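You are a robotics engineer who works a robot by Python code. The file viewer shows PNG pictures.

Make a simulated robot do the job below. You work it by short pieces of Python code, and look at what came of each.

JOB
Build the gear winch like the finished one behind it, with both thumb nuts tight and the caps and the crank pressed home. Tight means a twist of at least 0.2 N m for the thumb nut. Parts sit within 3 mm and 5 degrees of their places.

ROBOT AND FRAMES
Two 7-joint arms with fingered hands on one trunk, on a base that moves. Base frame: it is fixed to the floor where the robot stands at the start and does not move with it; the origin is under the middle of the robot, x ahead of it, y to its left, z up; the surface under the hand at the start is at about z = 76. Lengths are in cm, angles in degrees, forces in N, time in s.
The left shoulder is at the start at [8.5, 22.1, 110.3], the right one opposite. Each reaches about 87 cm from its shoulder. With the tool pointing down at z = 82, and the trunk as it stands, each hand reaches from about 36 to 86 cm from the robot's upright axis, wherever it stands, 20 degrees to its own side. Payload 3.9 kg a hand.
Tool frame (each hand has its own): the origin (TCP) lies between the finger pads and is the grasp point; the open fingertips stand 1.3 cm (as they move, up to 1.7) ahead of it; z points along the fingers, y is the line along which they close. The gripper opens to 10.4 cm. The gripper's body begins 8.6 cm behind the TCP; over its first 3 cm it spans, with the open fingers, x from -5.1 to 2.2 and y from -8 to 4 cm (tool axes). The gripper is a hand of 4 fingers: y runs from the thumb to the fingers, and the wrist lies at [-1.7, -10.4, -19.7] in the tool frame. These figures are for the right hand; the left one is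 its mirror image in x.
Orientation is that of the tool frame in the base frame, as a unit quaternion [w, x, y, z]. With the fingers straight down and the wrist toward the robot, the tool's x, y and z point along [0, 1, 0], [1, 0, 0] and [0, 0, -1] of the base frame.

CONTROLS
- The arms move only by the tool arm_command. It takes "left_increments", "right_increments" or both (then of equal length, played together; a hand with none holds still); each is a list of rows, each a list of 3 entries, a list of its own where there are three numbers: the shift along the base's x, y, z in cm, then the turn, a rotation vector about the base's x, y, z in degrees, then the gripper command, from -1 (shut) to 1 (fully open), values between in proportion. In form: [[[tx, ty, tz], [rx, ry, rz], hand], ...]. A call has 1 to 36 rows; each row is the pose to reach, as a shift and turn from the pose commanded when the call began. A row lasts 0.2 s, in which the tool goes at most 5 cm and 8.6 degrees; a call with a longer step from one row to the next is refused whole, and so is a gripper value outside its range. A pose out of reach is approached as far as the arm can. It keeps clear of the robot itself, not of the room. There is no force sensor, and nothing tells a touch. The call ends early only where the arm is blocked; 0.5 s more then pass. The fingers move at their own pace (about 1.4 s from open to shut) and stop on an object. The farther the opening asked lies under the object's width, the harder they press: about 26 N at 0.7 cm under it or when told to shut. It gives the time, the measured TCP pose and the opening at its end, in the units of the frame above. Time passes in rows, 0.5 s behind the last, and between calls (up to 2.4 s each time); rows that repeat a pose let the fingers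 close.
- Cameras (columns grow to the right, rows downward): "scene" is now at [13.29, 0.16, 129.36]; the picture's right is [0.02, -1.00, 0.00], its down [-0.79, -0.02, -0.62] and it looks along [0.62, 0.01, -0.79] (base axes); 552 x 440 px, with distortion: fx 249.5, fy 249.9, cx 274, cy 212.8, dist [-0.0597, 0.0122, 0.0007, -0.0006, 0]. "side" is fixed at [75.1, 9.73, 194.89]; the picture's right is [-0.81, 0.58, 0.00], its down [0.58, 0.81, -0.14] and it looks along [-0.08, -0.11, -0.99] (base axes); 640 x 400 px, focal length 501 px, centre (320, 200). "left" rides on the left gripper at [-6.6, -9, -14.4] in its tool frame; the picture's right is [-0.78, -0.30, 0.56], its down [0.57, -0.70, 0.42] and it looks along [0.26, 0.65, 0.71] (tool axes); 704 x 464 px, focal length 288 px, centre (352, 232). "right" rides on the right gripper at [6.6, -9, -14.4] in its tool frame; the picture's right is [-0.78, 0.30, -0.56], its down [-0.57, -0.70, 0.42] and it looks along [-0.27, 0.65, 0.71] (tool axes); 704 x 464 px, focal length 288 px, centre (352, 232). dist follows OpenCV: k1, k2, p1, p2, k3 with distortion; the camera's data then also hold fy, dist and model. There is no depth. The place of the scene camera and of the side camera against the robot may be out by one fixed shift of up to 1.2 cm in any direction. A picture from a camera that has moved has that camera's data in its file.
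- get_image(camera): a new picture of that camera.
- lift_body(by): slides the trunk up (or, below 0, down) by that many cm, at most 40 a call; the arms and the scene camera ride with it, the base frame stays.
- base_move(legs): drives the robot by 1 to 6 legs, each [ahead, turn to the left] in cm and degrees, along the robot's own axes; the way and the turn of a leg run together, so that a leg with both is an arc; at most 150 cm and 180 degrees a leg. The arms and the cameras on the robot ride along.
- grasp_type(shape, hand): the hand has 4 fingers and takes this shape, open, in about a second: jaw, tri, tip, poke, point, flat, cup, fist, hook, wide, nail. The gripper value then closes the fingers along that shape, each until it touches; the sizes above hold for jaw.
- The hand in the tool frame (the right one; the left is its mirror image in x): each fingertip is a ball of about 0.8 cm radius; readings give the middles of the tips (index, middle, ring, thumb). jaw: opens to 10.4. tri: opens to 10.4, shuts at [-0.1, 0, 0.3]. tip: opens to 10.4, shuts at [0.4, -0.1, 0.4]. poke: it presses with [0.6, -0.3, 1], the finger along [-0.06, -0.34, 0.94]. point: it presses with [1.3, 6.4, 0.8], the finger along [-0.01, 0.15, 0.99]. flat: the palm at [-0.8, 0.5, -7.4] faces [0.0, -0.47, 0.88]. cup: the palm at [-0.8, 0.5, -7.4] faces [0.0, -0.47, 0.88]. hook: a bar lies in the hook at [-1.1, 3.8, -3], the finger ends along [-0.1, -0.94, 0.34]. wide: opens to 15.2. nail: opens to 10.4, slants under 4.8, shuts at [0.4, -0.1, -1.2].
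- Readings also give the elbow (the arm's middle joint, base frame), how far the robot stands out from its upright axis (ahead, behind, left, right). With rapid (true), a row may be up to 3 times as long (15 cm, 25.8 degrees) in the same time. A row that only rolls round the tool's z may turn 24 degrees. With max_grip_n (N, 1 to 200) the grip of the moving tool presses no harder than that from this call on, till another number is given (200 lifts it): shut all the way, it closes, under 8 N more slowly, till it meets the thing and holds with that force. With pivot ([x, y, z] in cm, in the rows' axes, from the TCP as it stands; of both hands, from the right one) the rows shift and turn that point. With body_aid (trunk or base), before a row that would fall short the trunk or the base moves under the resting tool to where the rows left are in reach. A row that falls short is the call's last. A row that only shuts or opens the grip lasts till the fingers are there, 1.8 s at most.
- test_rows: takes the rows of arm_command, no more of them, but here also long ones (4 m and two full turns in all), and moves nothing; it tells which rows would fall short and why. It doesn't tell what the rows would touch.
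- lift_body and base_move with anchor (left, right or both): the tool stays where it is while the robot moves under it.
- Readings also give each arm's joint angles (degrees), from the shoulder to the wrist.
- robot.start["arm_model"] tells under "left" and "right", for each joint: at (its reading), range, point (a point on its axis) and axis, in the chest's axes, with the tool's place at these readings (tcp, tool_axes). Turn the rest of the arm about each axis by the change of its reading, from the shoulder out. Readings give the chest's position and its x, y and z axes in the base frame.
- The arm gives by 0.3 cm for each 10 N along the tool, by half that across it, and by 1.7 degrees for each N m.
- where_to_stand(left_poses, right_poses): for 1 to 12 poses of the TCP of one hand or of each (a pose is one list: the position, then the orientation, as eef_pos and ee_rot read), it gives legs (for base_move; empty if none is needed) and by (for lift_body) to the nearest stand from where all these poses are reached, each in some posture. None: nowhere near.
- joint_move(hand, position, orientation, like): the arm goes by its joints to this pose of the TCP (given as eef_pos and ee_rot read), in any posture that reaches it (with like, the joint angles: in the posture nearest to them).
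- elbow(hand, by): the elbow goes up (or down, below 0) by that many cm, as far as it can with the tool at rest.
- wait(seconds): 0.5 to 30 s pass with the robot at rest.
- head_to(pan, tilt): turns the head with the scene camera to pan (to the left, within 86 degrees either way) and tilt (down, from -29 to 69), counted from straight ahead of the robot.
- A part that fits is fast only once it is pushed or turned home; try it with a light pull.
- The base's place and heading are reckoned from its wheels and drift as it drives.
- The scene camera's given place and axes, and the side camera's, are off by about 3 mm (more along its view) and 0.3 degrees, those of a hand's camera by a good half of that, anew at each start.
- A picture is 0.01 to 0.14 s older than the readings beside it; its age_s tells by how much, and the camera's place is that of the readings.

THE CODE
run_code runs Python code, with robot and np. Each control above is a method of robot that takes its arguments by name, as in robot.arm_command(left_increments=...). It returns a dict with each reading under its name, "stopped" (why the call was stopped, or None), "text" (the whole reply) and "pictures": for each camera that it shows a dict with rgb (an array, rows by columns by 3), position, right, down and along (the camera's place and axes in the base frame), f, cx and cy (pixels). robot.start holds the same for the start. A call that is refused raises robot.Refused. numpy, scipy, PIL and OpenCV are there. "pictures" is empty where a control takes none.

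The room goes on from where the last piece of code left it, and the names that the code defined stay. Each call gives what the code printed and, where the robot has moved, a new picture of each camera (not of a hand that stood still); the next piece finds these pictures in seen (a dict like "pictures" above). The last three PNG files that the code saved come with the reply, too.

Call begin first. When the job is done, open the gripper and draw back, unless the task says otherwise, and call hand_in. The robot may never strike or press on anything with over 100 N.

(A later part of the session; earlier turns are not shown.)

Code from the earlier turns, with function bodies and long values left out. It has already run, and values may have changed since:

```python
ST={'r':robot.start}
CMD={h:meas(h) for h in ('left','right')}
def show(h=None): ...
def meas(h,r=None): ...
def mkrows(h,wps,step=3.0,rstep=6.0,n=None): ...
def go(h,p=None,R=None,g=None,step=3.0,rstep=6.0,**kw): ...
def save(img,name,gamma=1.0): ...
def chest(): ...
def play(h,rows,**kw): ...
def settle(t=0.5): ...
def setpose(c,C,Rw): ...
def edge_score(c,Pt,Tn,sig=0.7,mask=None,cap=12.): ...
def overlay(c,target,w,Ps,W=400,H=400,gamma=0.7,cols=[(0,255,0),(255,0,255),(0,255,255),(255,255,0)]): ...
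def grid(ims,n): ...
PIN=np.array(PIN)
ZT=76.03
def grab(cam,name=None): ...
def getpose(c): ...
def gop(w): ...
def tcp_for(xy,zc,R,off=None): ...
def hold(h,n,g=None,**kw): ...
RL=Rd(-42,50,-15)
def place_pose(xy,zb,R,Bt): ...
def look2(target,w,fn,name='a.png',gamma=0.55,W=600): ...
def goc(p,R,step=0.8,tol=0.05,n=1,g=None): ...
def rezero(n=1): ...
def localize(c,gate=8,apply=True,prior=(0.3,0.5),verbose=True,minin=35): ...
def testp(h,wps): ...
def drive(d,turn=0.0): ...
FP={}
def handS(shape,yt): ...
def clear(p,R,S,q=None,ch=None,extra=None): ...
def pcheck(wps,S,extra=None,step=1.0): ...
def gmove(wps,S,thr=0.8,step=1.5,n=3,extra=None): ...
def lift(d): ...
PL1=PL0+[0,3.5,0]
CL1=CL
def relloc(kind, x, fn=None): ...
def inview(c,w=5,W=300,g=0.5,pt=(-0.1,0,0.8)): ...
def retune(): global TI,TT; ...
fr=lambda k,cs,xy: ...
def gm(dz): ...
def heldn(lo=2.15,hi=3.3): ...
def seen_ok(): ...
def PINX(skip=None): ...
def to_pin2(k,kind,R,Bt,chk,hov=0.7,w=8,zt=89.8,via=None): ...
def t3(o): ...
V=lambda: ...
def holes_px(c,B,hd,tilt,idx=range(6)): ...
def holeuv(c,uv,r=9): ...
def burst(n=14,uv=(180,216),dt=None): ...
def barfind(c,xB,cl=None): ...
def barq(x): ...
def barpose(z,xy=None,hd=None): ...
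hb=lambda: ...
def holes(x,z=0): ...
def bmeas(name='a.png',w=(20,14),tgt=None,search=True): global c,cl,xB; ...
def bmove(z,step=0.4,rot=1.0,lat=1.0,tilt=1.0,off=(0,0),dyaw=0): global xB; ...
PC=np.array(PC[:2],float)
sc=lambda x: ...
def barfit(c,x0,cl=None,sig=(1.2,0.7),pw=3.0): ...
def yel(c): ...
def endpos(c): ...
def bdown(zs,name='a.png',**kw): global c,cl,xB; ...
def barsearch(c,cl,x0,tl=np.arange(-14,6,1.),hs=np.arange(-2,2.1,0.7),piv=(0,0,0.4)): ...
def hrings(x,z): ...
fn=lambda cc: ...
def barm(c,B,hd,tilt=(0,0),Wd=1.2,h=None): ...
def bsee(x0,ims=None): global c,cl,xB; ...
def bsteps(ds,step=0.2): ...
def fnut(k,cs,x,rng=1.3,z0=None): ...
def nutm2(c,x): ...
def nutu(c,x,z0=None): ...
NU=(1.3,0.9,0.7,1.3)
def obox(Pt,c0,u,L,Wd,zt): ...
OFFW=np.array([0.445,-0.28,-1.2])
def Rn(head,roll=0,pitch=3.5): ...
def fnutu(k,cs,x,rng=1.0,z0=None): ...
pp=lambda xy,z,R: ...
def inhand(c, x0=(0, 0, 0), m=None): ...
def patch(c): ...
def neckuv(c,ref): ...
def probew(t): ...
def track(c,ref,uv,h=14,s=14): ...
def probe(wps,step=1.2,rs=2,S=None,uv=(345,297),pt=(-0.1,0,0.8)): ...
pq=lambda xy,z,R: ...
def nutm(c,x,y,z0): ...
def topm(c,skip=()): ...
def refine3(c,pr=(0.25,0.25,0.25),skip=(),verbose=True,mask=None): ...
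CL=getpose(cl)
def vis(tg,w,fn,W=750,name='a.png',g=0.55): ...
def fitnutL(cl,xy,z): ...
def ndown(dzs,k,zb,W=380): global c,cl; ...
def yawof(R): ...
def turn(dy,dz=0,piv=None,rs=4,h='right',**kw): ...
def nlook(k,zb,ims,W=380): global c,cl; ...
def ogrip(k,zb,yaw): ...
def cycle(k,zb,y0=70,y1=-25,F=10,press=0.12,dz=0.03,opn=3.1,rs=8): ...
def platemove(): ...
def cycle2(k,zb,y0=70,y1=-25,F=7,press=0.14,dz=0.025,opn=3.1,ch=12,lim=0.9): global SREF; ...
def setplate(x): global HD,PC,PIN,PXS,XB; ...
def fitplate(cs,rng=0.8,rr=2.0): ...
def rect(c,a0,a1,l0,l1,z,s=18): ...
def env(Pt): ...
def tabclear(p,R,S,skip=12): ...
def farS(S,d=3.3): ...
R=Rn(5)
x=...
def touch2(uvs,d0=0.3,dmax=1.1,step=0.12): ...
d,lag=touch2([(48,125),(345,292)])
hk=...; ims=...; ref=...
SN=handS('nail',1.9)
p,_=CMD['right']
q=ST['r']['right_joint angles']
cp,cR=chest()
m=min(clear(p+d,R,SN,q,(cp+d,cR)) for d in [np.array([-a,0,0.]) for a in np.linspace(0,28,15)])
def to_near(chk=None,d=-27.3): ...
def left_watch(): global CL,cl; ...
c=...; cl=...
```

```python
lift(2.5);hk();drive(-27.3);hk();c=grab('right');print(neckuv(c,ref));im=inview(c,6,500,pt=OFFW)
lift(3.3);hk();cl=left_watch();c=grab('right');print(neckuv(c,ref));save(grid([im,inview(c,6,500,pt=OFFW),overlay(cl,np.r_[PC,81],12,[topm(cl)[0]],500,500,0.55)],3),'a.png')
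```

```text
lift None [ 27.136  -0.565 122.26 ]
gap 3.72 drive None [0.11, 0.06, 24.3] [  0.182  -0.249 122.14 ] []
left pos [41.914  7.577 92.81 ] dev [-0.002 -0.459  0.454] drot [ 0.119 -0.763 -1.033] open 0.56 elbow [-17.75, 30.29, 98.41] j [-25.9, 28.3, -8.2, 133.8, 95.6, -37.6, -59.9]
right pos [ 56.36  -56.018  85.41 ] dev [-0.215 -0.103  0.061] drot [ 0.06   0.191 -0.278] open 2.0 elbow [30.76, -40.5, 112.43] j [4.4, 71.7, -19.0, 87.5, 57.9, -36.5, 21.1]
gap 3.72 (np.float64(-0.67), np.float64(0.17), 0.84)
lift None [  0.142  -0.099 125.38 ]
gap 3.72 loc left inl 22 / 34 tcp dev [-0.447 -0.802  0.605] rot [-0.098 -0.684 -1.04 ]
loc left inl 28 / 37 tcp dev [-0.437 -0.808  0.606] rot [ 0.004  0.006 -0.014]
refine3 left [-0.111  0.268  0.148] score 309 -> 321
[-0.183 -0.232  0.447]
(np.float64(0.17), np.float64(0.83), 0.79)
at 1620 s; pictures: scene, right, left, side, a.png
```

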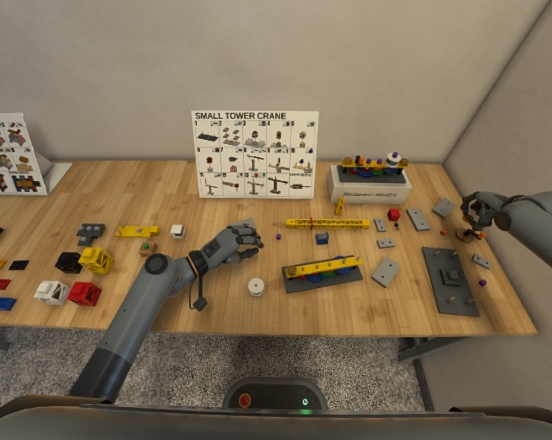

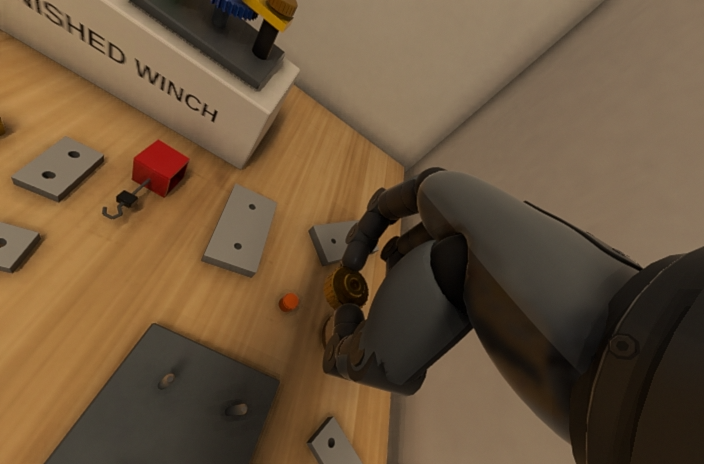

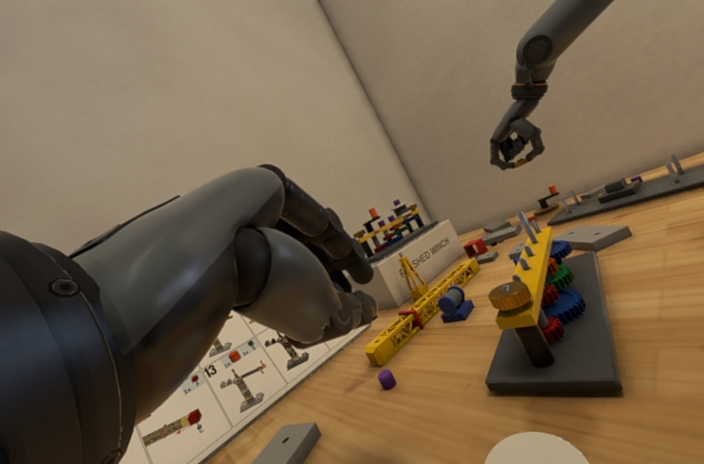

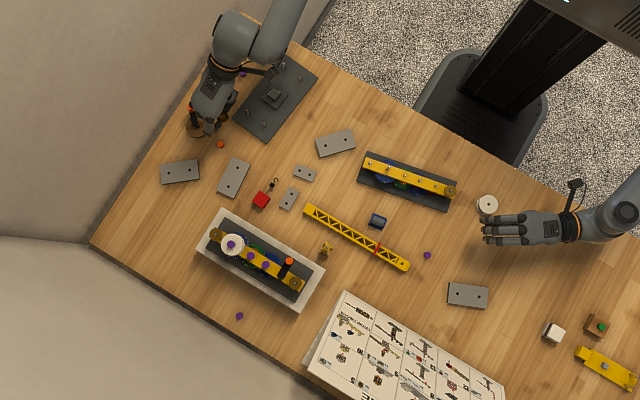

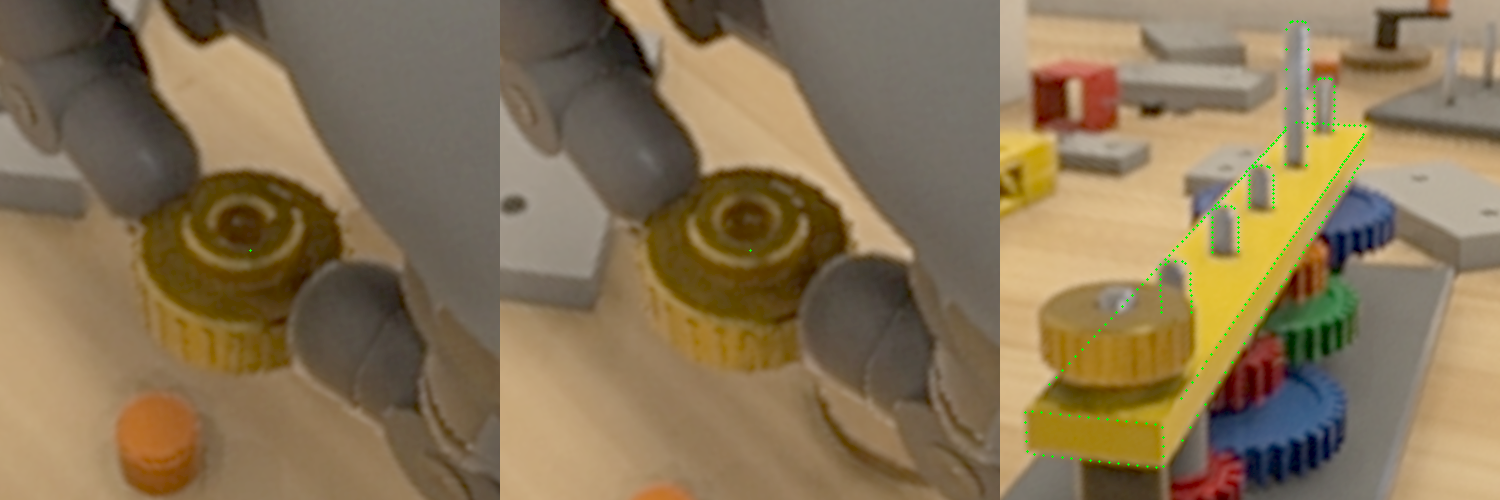

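```python
R=CMD['right'][1];Bt=OFFW+[0,0.05,0.88]
go('right',*pp([55,-42],10,R),step=1.0,rstep=1);hk();go('right',*pp([50,-29],10,R),step=1.0,rstep=1);hk();retune();rezero();R=CMD['right'][1];show('right');print(neckuv(grab('right'),ref))
p=place_pose(PIN[5],PIN[5,2]+0.7,R,Bt);print(clear(p,R,SN,ST['r']['right_joint angles']),clear(p-[0,0,2.2],R,farS(SN),ST['r']['right_joint angles']))
go('right',p+[0,0,1.0],R,step=1);goc(p,R,step=0.6);hk()
tg=PIN[5]+[0,0,1.0]
c,cl=look2(tg,7,lambda cc:[nutu(cc,np.r_[PIN[5,:2],NU],PIN[5,2]+0.7)[0],topm(cc)[0]],W=750)
```

```text
gap 3.69 gap 3.69 loc skipped 31
loc skipped 29
right pos [ 49.877 -29.569  84.96 ] dev [0. 0. 0.] drot [0. 0. 0.] open 1.94 elbow [24.33, -37.02, 105.91] j [-5.9, 50.1, -27.2, 118.2, 7.3, -58.6, 55.3]
(np.float64(-0.83), np.float64(0.5), 0.73)
(np.float64(1.2247678377404752), 'pin5', np.int64(10)) (np.float64(1.8420086712783421), 'pin5', np.int64(28))
loc right inl 49 / 104 tcp dev [-0.207  0.007 -0.06 ] rot [ 0.068  0.234 -0.138]
loc right inl 61 / 119 tcp dev [-0.227 -0.015 -0.047] rot [ 0.177  0.228 -0.079]
gap 3.69 loc right inl 60 / 121 tcp dev [-0.231  0.024 -0.063] rot [ 0.149  0.205 -0.154]
at 1630 s; pictures: scene, right, side, a.png
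```

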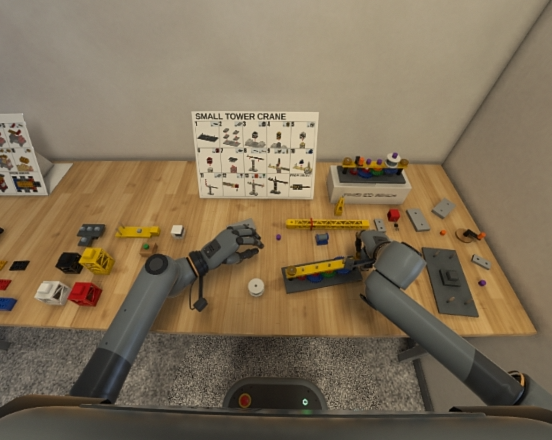

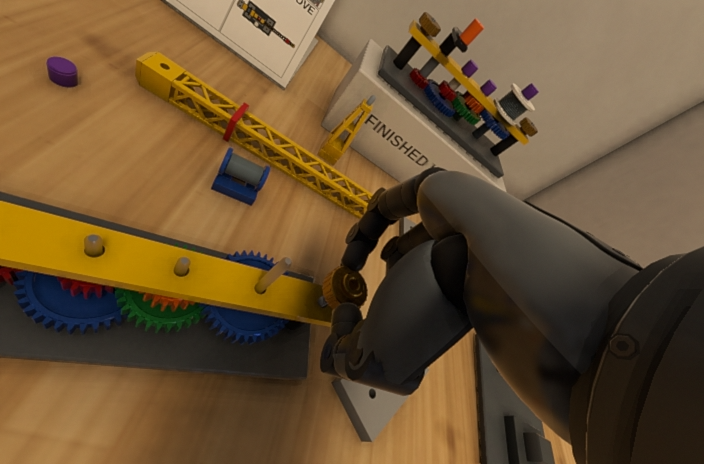

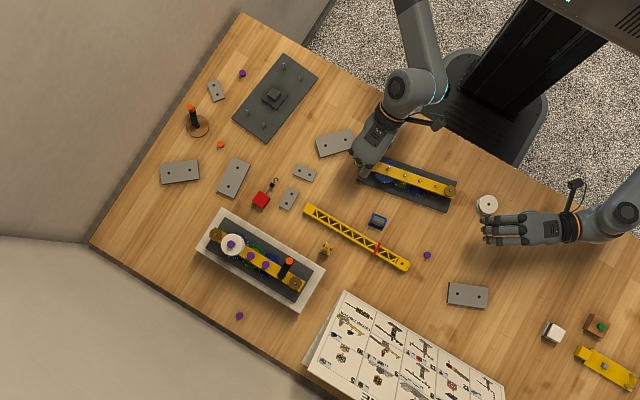

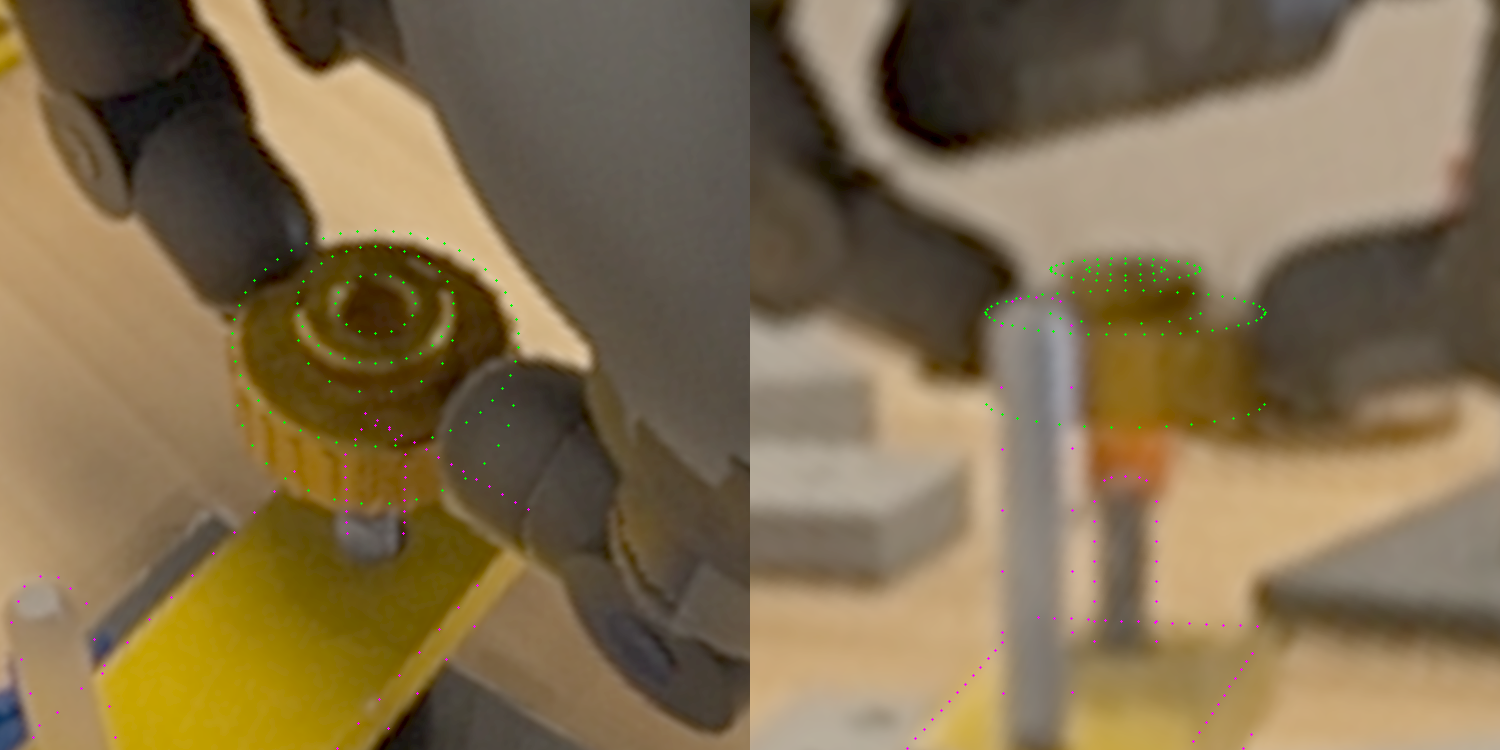

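```python
go('right',CMD['right'][0]+[0.03,-0.03,0],R);ref=grab('right')
def udown(dzs,zb,W=380):
    global c,cl
    p0,R=CMD['right'];p0=p0.copy();ims=[]
    for dz in dzs:
        go('right',p0-[0,0,dz],R,step=0.2);c=grab('right');localize(c);cl=grab('left');setpose(cl,*CL);s=neckuv(c,ref);print(dz,'zb %.2f'%(zb-dz),[float(v) for v in s],ST['r']['right_fingertips'][0],ST['r']['right_fingertips'][3])
        ims+=[overlay(cc,PIN[5]+[0,0,0.3],6,[nutu(cc,np.r_[PIN[5,:2],NU],zb-dz)[0]],W,W,0.5) for cc in(c,cl)]
        if np.hypot(*s[:2])>3: break
    save(grid(ims[::2]+ims[1::2],len(ims)//2),'a.png')
udown([0.55,0.85,1.15,1.5],83.97)
```

```text
loc right inl 63 / 101 tcp dev [-0.266  0.005 -0.047] rot [ 0.187  0.22  -0.06 ]
0.55 zb 83.42 [0.0, 0.0, 0.99] [0.86, 1.58, -1.07] [0.06, -2.02, -1.24]
loc right inl 61 / 111 tcp dev [-0.25   0.015  0.021] rot [ 0.186  0.229 -0.094]
0.85 zb 83.12 [0.17, 0.0, 0.97] [0.86, 1.58, -1.07] [0.06, -2.02, -1.24]
loc right inl 55 / 97 tcp dev [-0.216 -0.027 -0.104] rot [ 0.205  0.278 -0.097]
1.15 zb 82.82 [0.0, 0.0, 0.97] [0.86, 1.58, -1.07] [0.06, -2.02, -1.24]
loc right inl 43 / 85 tcp dev [-0.189 -0.036 -0.074] rot [ 0.256  0.267 -0.066]
1.5 zb 82.47 [0.0, 0.0, 0.98] [0.86, 1.58, -1.07] [0.06, -2.02, -1.24]
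at 1633 s; pictures: scene, right, side, a.png
```

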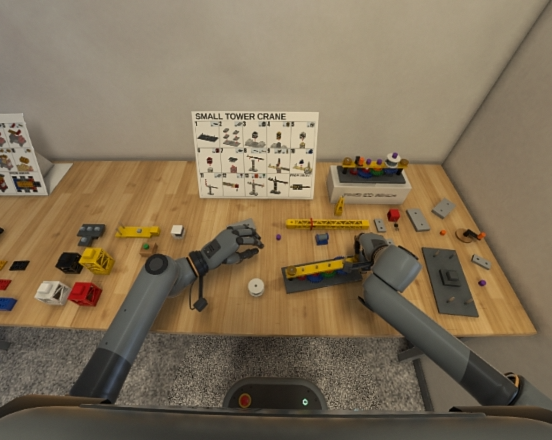

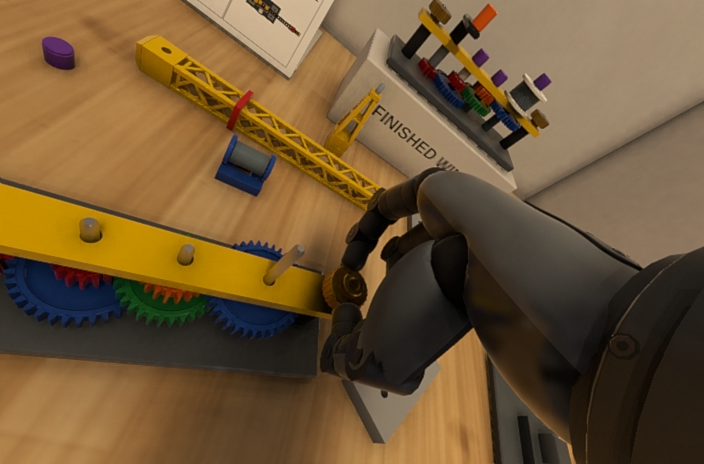

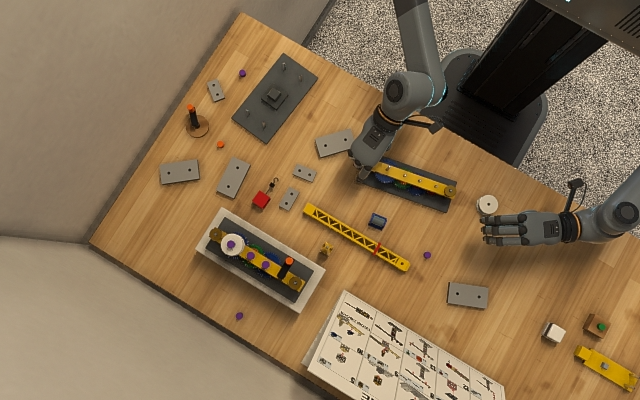

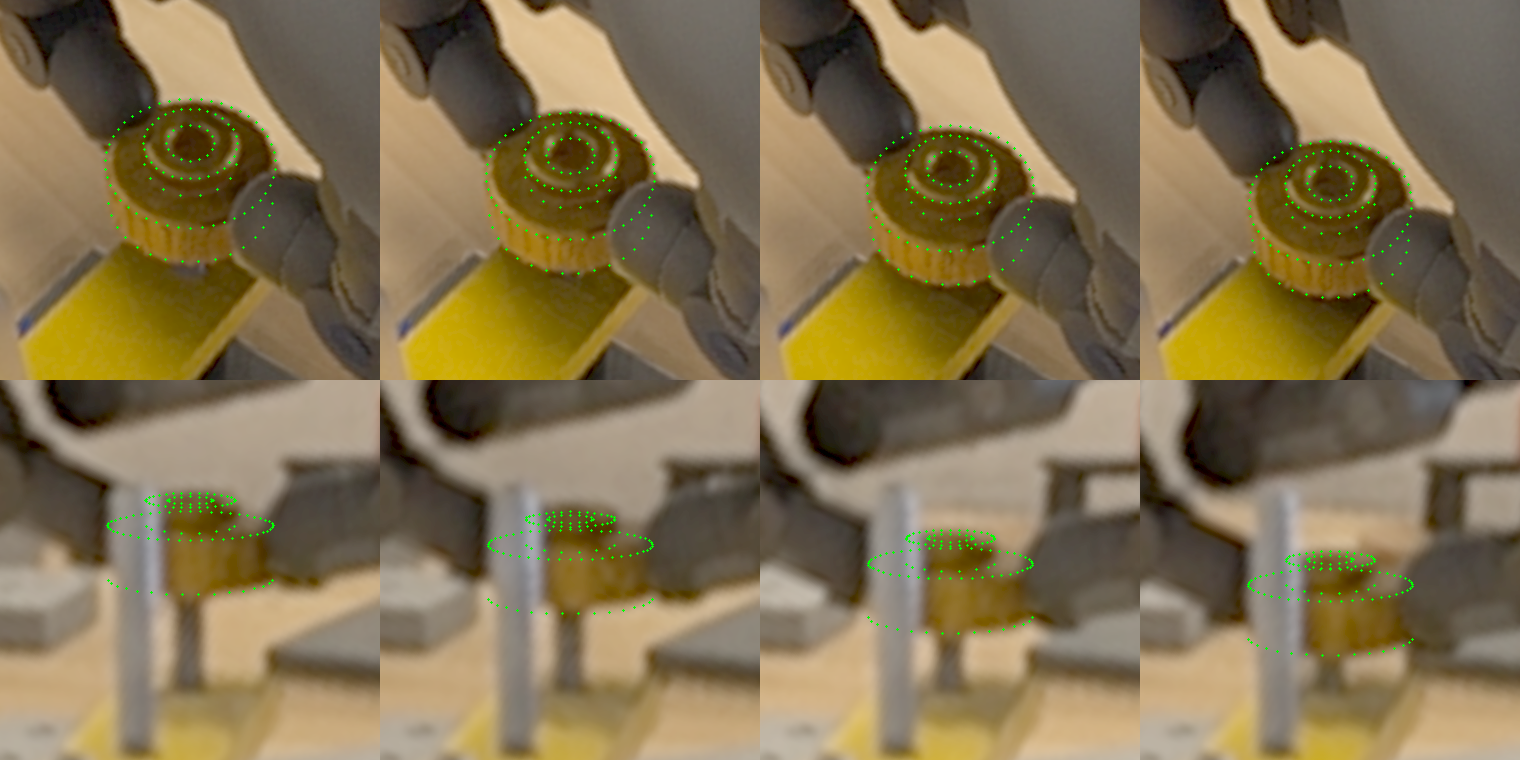

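```python
go('right',CMD['right'][0]-[0,0,0.25],R);hold('right',1,gop(3.6));hold('right',2);SN=handS('nail',2.6)
c=grab('right');localize(c);cl=grab('left');setpose(cl,*CL)
sc=[(sum(edge_score(cc,*nutu(cc,np.r_[PIN[5,:2],NU],z),sig=0.8) for cc in(c,cl)),z) for z in np.arange(81.5,82.5,0.03)];zu=max(sc)[1];print(zu)
vis(PIN[5]-[0,0,0.5],7,lambda cc:[nutu(cc,np.r_[PIN[5,:2],NU],zu)[0]],W=600)
wps=[(tcp_for(PIN[5],zu+1.0,Rn(8,lam),OFFW),Rn(8,lam)) for lam in(-20,-40,-60,-78)]
pcheck(wps,farS(SN));print(testp('right',wps))
```

```text
loc right inl 38 / 81 tcp dev [-0.192 -0.009 -0.036] rot [0.243 0.212 0.004]
81.74000000000001
pcheck (1.0, 'mybar', 31, 64, array([ 46.6, -22.2,  82. ])) ikerr 0.00 [ -6.  42. -11.  89. 119. -49.  -1.]
every row is in reach
at 1636 s; pictures: scene, right, side, a.png
```

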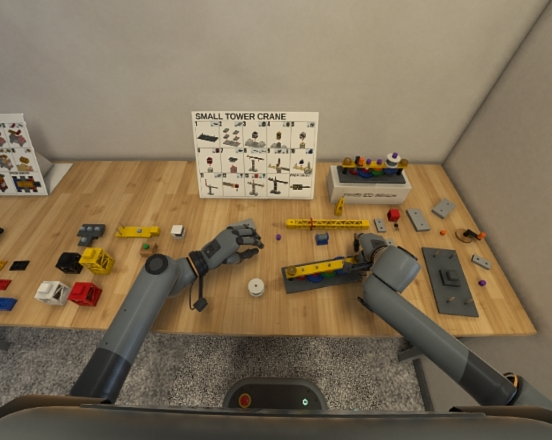

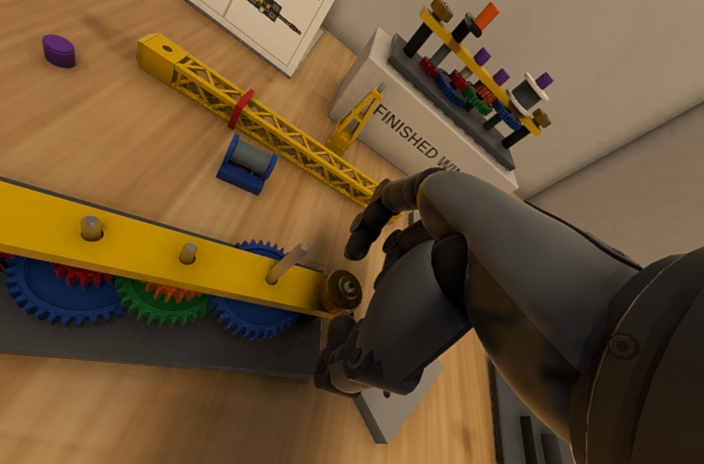

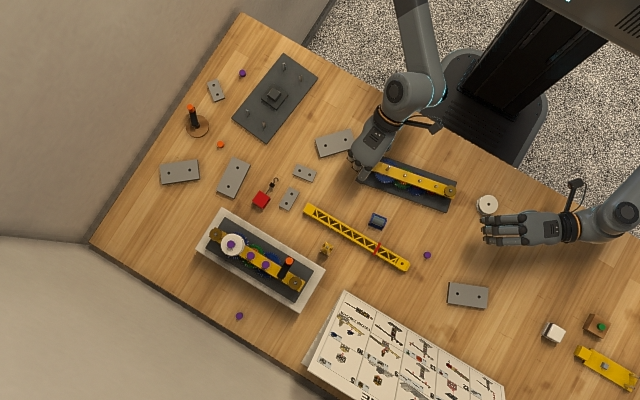

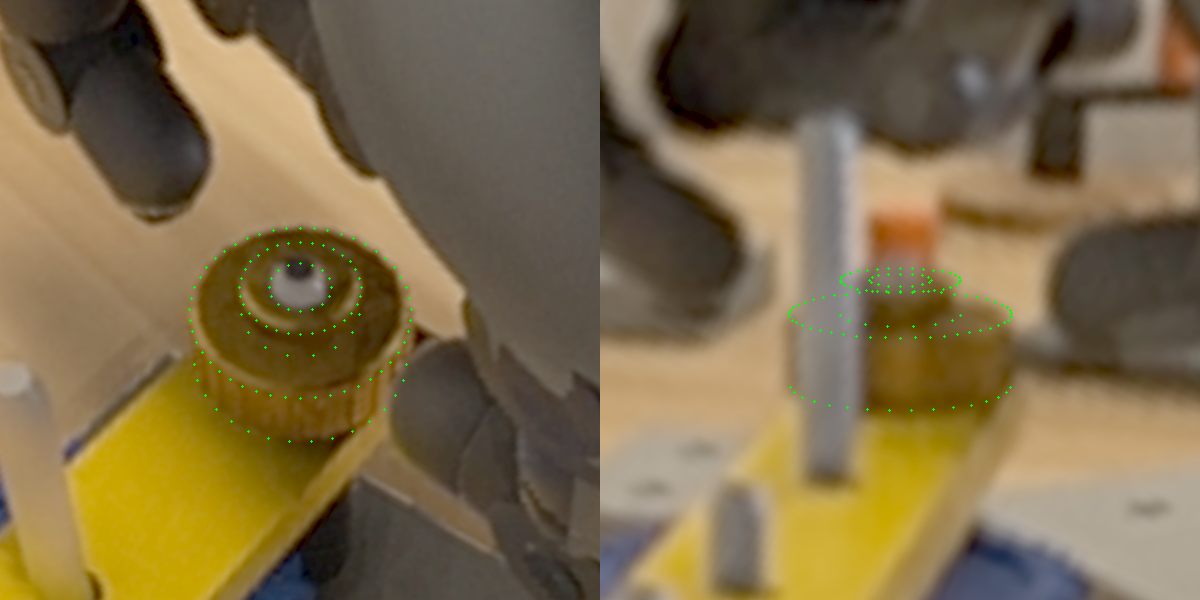

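```python
Sf=farS(SN)
wps=[(tcp_for(PIN[5],83.2,Rn(9,lam),OFFW),Rn(9,lam)) for lam in(0,-20,-40,-60,-78)]
gmove(wps,Sf,thr=0.8,step=1.0);R=Rn(9,-78);settle();show('right')
def tipsW(c=None):
    p,Rr=c['true'] if c is not None and 'true' in c else meas('right');return p+Rr.apply(np.array(ST['r']['right_fingertips'])[[0,3]])
c=grab('right');localize(c);cl=grab('left');setpose(cl,*CL);print(tipsW(c))
vis(PIN[5]-[0,0,0.5],10,lambda cc:[nutu(cc,np.r_[PIN[5,:2],NU],81.68)[0],topm(cc)[0],tipsW(c)],W=750)
```

```text
min clear 1.05 now (np.float64(1.113286241511215), 'mybar', np.int64(31))
right pos [ 46.684 -22.222  82.36 ] dev [ 0.127 -0.052 -0.09 ] drot [-0.149 -0.53   0.117] open 3.58 elbow [24.34, -35.73, 104.6] j [-4.8, 45.1, -13.9, 88.0, 123.8, -48.5, -3.6]
loc right inl 90 / 136 tcp dev [-0.269 -0.147 -0.03 ] rot [-0.166 -0.318  0.031]
[[ 49.041 -23.029  83.013]
 [ 43.804 -23.683  83.337]]
at 1643 s; pictures: scene, right, side, a.png
```

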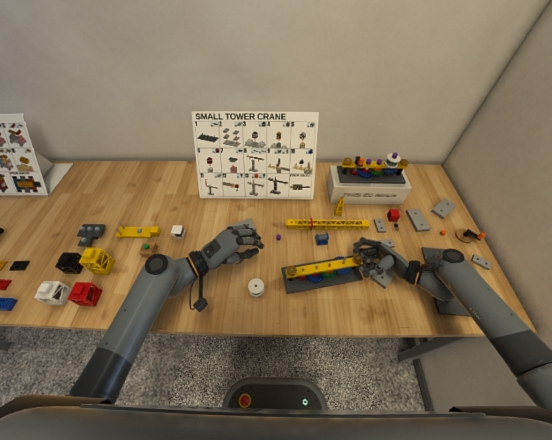

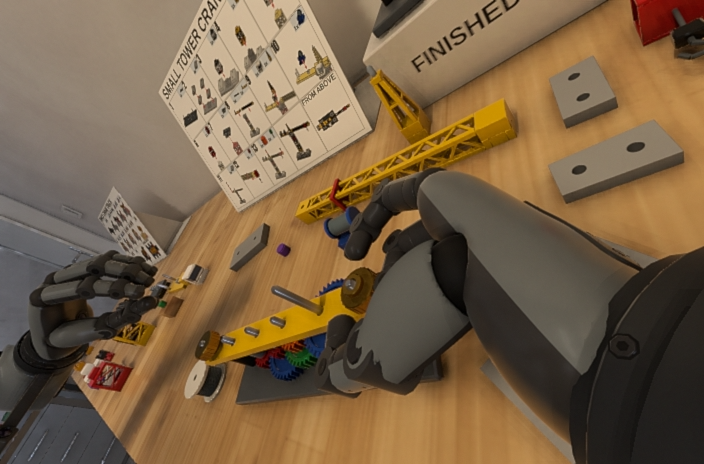

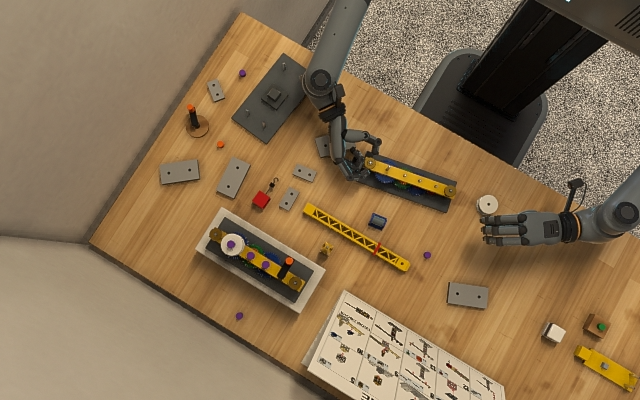

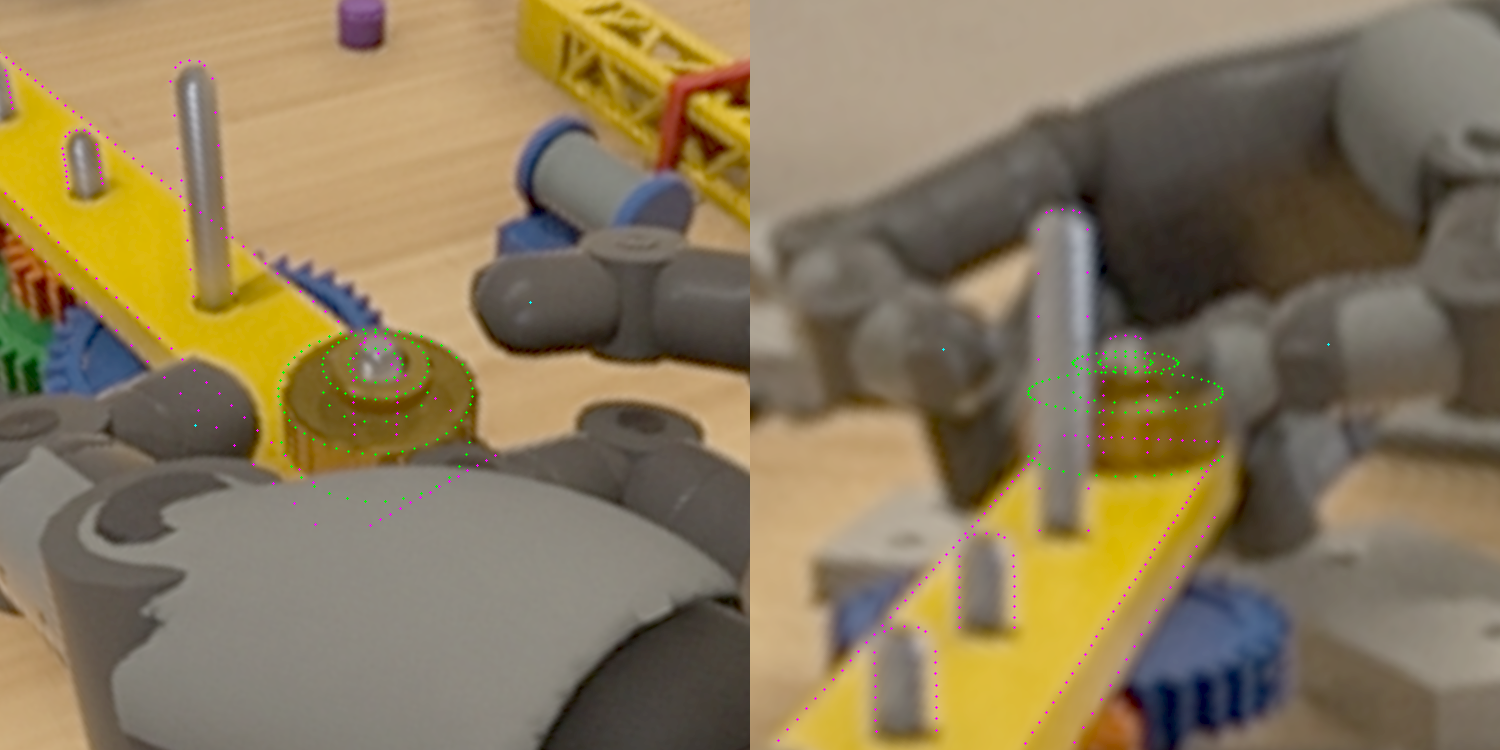

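```python
q=ST['r']['right_joint angles']
for lam in(-72,-75,-78):
    R=Rn(9,lam);p=tcp_for(PIN[5],82.18,R,OFFW);o=env((p+R.apply(Sf[:,:3])));print(lam,{k:round(float((v-Sf[:,3]).min()),2) for k,v in o.items() if (v-Sf[:,3]).min()<2.5},tabclear(p,R,SN))
R=Rn(9,-75);p=tcp_for(PIN[5],82.7,R,OFFW);go('right',p,R,step=0.4,rstep=2);c=goc(tcp_for(PIN[5],82.18,R,OFFW),R,step=0.3,n=2);cl=grab('left');setpose(cl,*CL);print(tipsW(c),c['true'][0]+c['true'][1].apply(OFFW),PIN[5])
vis(PIN[5]-[0,0,1],9,lambda cc:[nutu(cc,np.r_[PIN[5,:2],NU],81.68)[0],topm(cc)[0],tipsW(c)],W=750)
```

```text
-72 {'slabA': 1.81, 'plate': 1.58, 'mybar': 1.06, 'pin5': 2.08} (np.float64(1.99), 25)
-75 {'slabA': 1.45, 'plate': 1.31, 'mybar': 1.03, 'pin5': 2.09} (np.float64(1.78), 25)
-78 {'slabA': 1.01, 'plate': 1.04, 'mybar': 0.99, 'pin5': 2.1} (np.float64(1.58), 25)
loc right inl 99 / 152 tcp dev [-0.368 -0.112 -0.096] rot [ 0.016  0.119 -0.091]
loc right inl 78 / 121 tcp dev [-0.258 -0.111 -0.012] rot [ 0.091  0.135 -0.033]
loc right inl 87 / 132 tcp dev [-0.278 -0.12   0.06 ] rot [ 0.015  0.142 -0.077]
[[ 49.302 -22.908  82.083]
 [ 44.065 -23.535  82.437]] [ 46.475 -23.252  82.259] [ 46.486 -23.242  83.3  ]
at 1646 s; pictures: scene, right, side, a.png
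```

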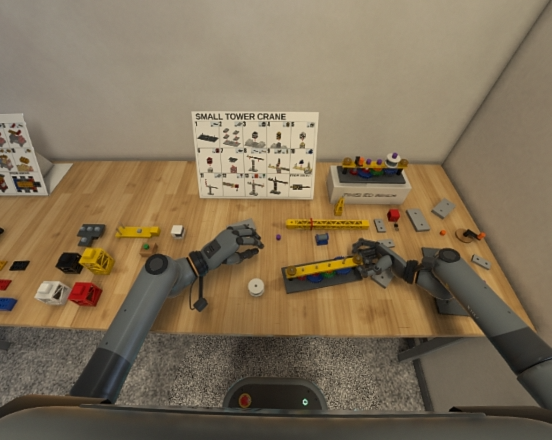

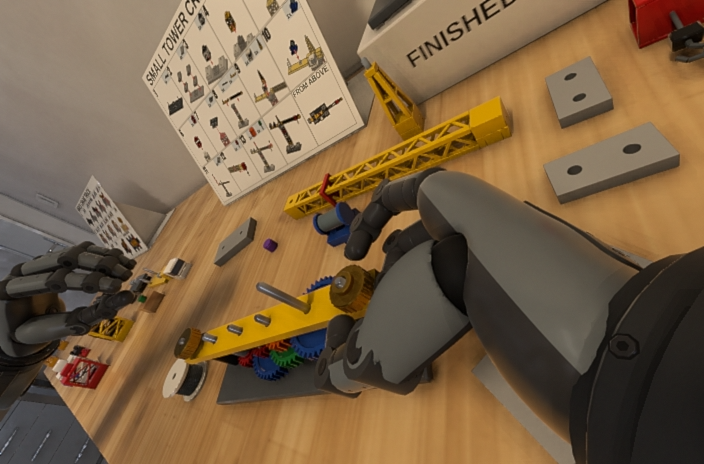

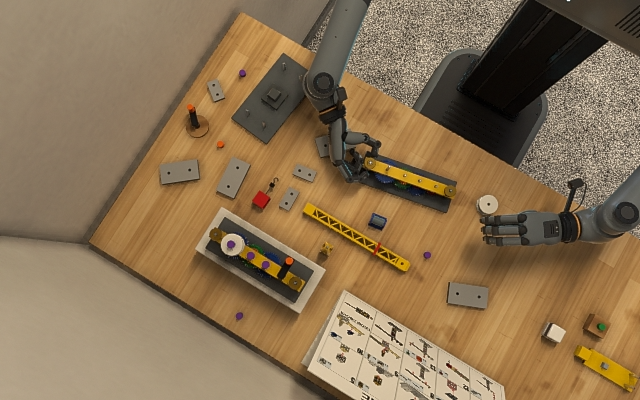

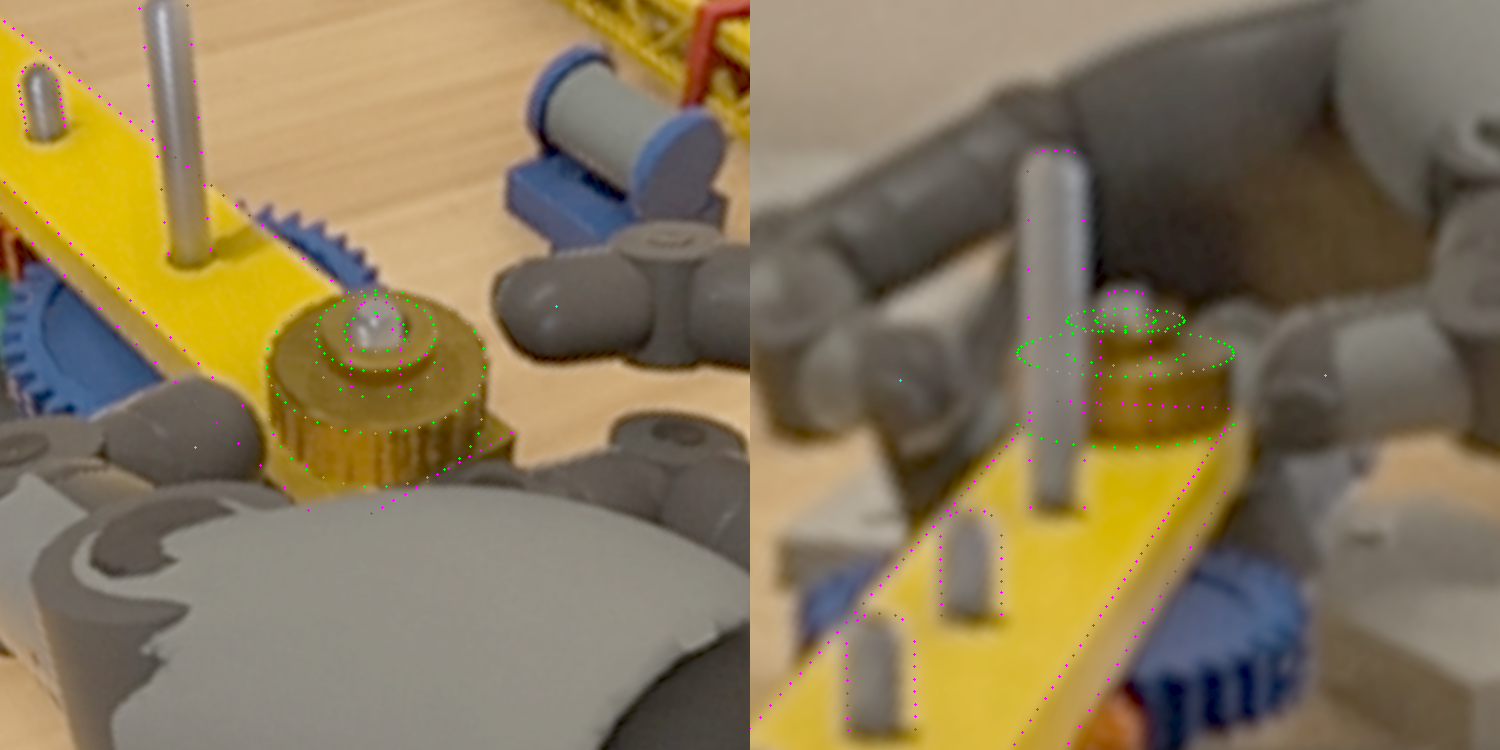

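```python
go('right',CMD['right'][0]-[0,0,0.08],R);hold('right',1,-1,max_grip_n=5);hold('right',4);hk();print(ST['r']['right_fingertips']);ref=grab('right');SN=handS('nail',1.9);ims=[]
p0=CMD['right'][0].copy()
for dz in(0,0.5,1.2,2.1):
    go('right',p0+[0,0,dz],R,step=0.25);hk();c=grab('right');localize(c);cl=grab('left');setpose(cl,*CL);print(dz,track(c,ref,(352,285),12,8))
    ims+=[overlay(cc,PIN[5]-[0,0,0.3],7,[nutu(cc,np.r_[PIN[5,:2],NU],81.68+dz)[0]],380,380,0.5) for cc in(c,cl)]
save(grid(ims[::2]+ims[1::2],4),'a.png')
S3=handS('nail',2.6);res=[]
for a in np.arange(36,58,1.5):
  for l in np.arange(-46,-19,1.5):
    free=min(v.min() for v in env(np.array([[a,l,76.6]])).values())
    if free<3.6: continue
    for hd in(-10,10,30,50,70,90):
      for lam in(40,46,52):
        Rr=Rn(hd,lam);o=clear(tcp_for([a,l],ZT+1.2,Rr,OFFW),Rr,S3);res.append((o[0],a,l,hd,lam,free,o[1]))
for lam in(40,46,52):
    print(lam);[print('  %.2f a%.1f l%.1f hd%d lam%d free%.1f %s'%r) for r in sorted([r for r in res if r[4]==lam],reverse=True)[:12]]
```

```text
gap 3.80 [[0.89, 1.68, -1.08], [-1.12, -0.37, -5.49], [-3.08, -0.59, -6.17], [-0.07, -1.98, -1.38]]
gap 3.80 loc right inl 81 / 128 tcp dev [-0.28  -0.13   0.045] rot [-0.016  0.165 -0.056]
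0 [0. 0.]
gap 3.80 loc right inl 79 / 122 tcp dev [-0.292 -0.006  0.078] rot [-0.035  0.156 -0.062]
0.5 [0.83 1.  ]
gap 3.80 loc right inl 96 / 143 tcp dev [-0.314 -0.004  0.041] rot [-0.064  0.234 -0.186]
1.2 [-8. -8.]
gap 3.80 loc right inl 115 / 153 tcp dev [-0.259 -0.163  0.009] rot [ 0.002  0.155 -0.091]
2.1 [-8. -8.]
40
  4.76 a36.0 l-25.0 hd90 lam40 free6.5 plate
  4.48 a36.0 l-23.5 hd90 lam40 free6.3 plate
  4.27 a36.0 l-26.5 hd90 lam40 free6.6 slabA
  4.20 a36.0 l-22.0 hd90 lam40 free6.0 plate
  4.20 a36.0 l-29.5 hd70 lam40 free4.7 slabA
  4.10 a36.0 l-40.0 hd-10 lam40 free5.3 cbase
  3.93 a36.0 l-28.0 hd70 lam40 free5.6 plate
  3.93 a36.0 l-20.5 hd90 lam40 free5.7 plate
  3.74 a36.0 l-40.0 hd10 lam40 free5.3 slabA
  3.72 a36.0 l-31.0 hd90 lam40 free4.2 slabA
  3.71 a36.0 l-32.5 hd90 lam40 free4.3 slabA
  3.69 a36.0 l-31.0 hd70 lam40 free4.2 slabA
46
  4.84 a36.0 l-25.0 hd90 lam46 free6.5 plate
  4.56 a36.0 l-23.5 hd90 lam46 free6.3 plate
  4.28 a36.0 l-22.0 hd90 lam46 free6.0 plate
  4.24 a36.0 l-26.5 hd90 lam46 free6.6 slabA
  4.17 a36.0 l-29.5 hd70 lam46 free4.7 slabA
  4.08 a36.0 l-40.0 hd-10 lam46 free5.3 slabA
  4.01 a36.0 l-20.5 hd90 lam46 free5.7 plate
  4.00 a36.0 l-28.0 hd70 lam46 free5.6 plate
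  3.73 a36.0 l-32.5 hd90 lam46 free4.3 slabA
  3.72 a36.0 l-26.5 hd70 lam46 free6.6 plate
  3.71 a36.0 l-31.0 hd70 lam46 free4.2 slabA
  3.69 a36.0 l-31.0 hd90 lam46 free4.2 slabA
52
  4.92 a36.0 l-25.0 hd90 lam52 free6.5 plate
  4.64 a36.0 l-23.5 hd90 lam52 free6.3 plate
  4.36 a36.0 l-22.0 hd90 lam52 free6.0 plate
  4.22 a36.0 l-26.5 hd90 lam52 free6.6 slabA
  4.15 a36.0 l-29.5 hd70 lam52 free4.7 slabA
  4.09 a36.0 l-20.5 hd90 lam52 free5.7 plate
  4.07 a36.0 l-28.0 hd70 lam52 free5.6 plate
  3.79 a36.0 l-26.5 hd70 lam52 free6.6 plate
  3.75 a36.0 l-32.5 hd90 lam52 free4.3 slabA
  3.73 a36.0 l-31.0 hd70 lam52 free4.2 slabA
  3.67 a36.0 l-31.0 hd90 lam52 free4.2 slabA
  3.62 a36.0 l-40.0 hd-10 lam52 free5.3 slabA
at 1651 s; pictures: scene, right, side, a.png
```

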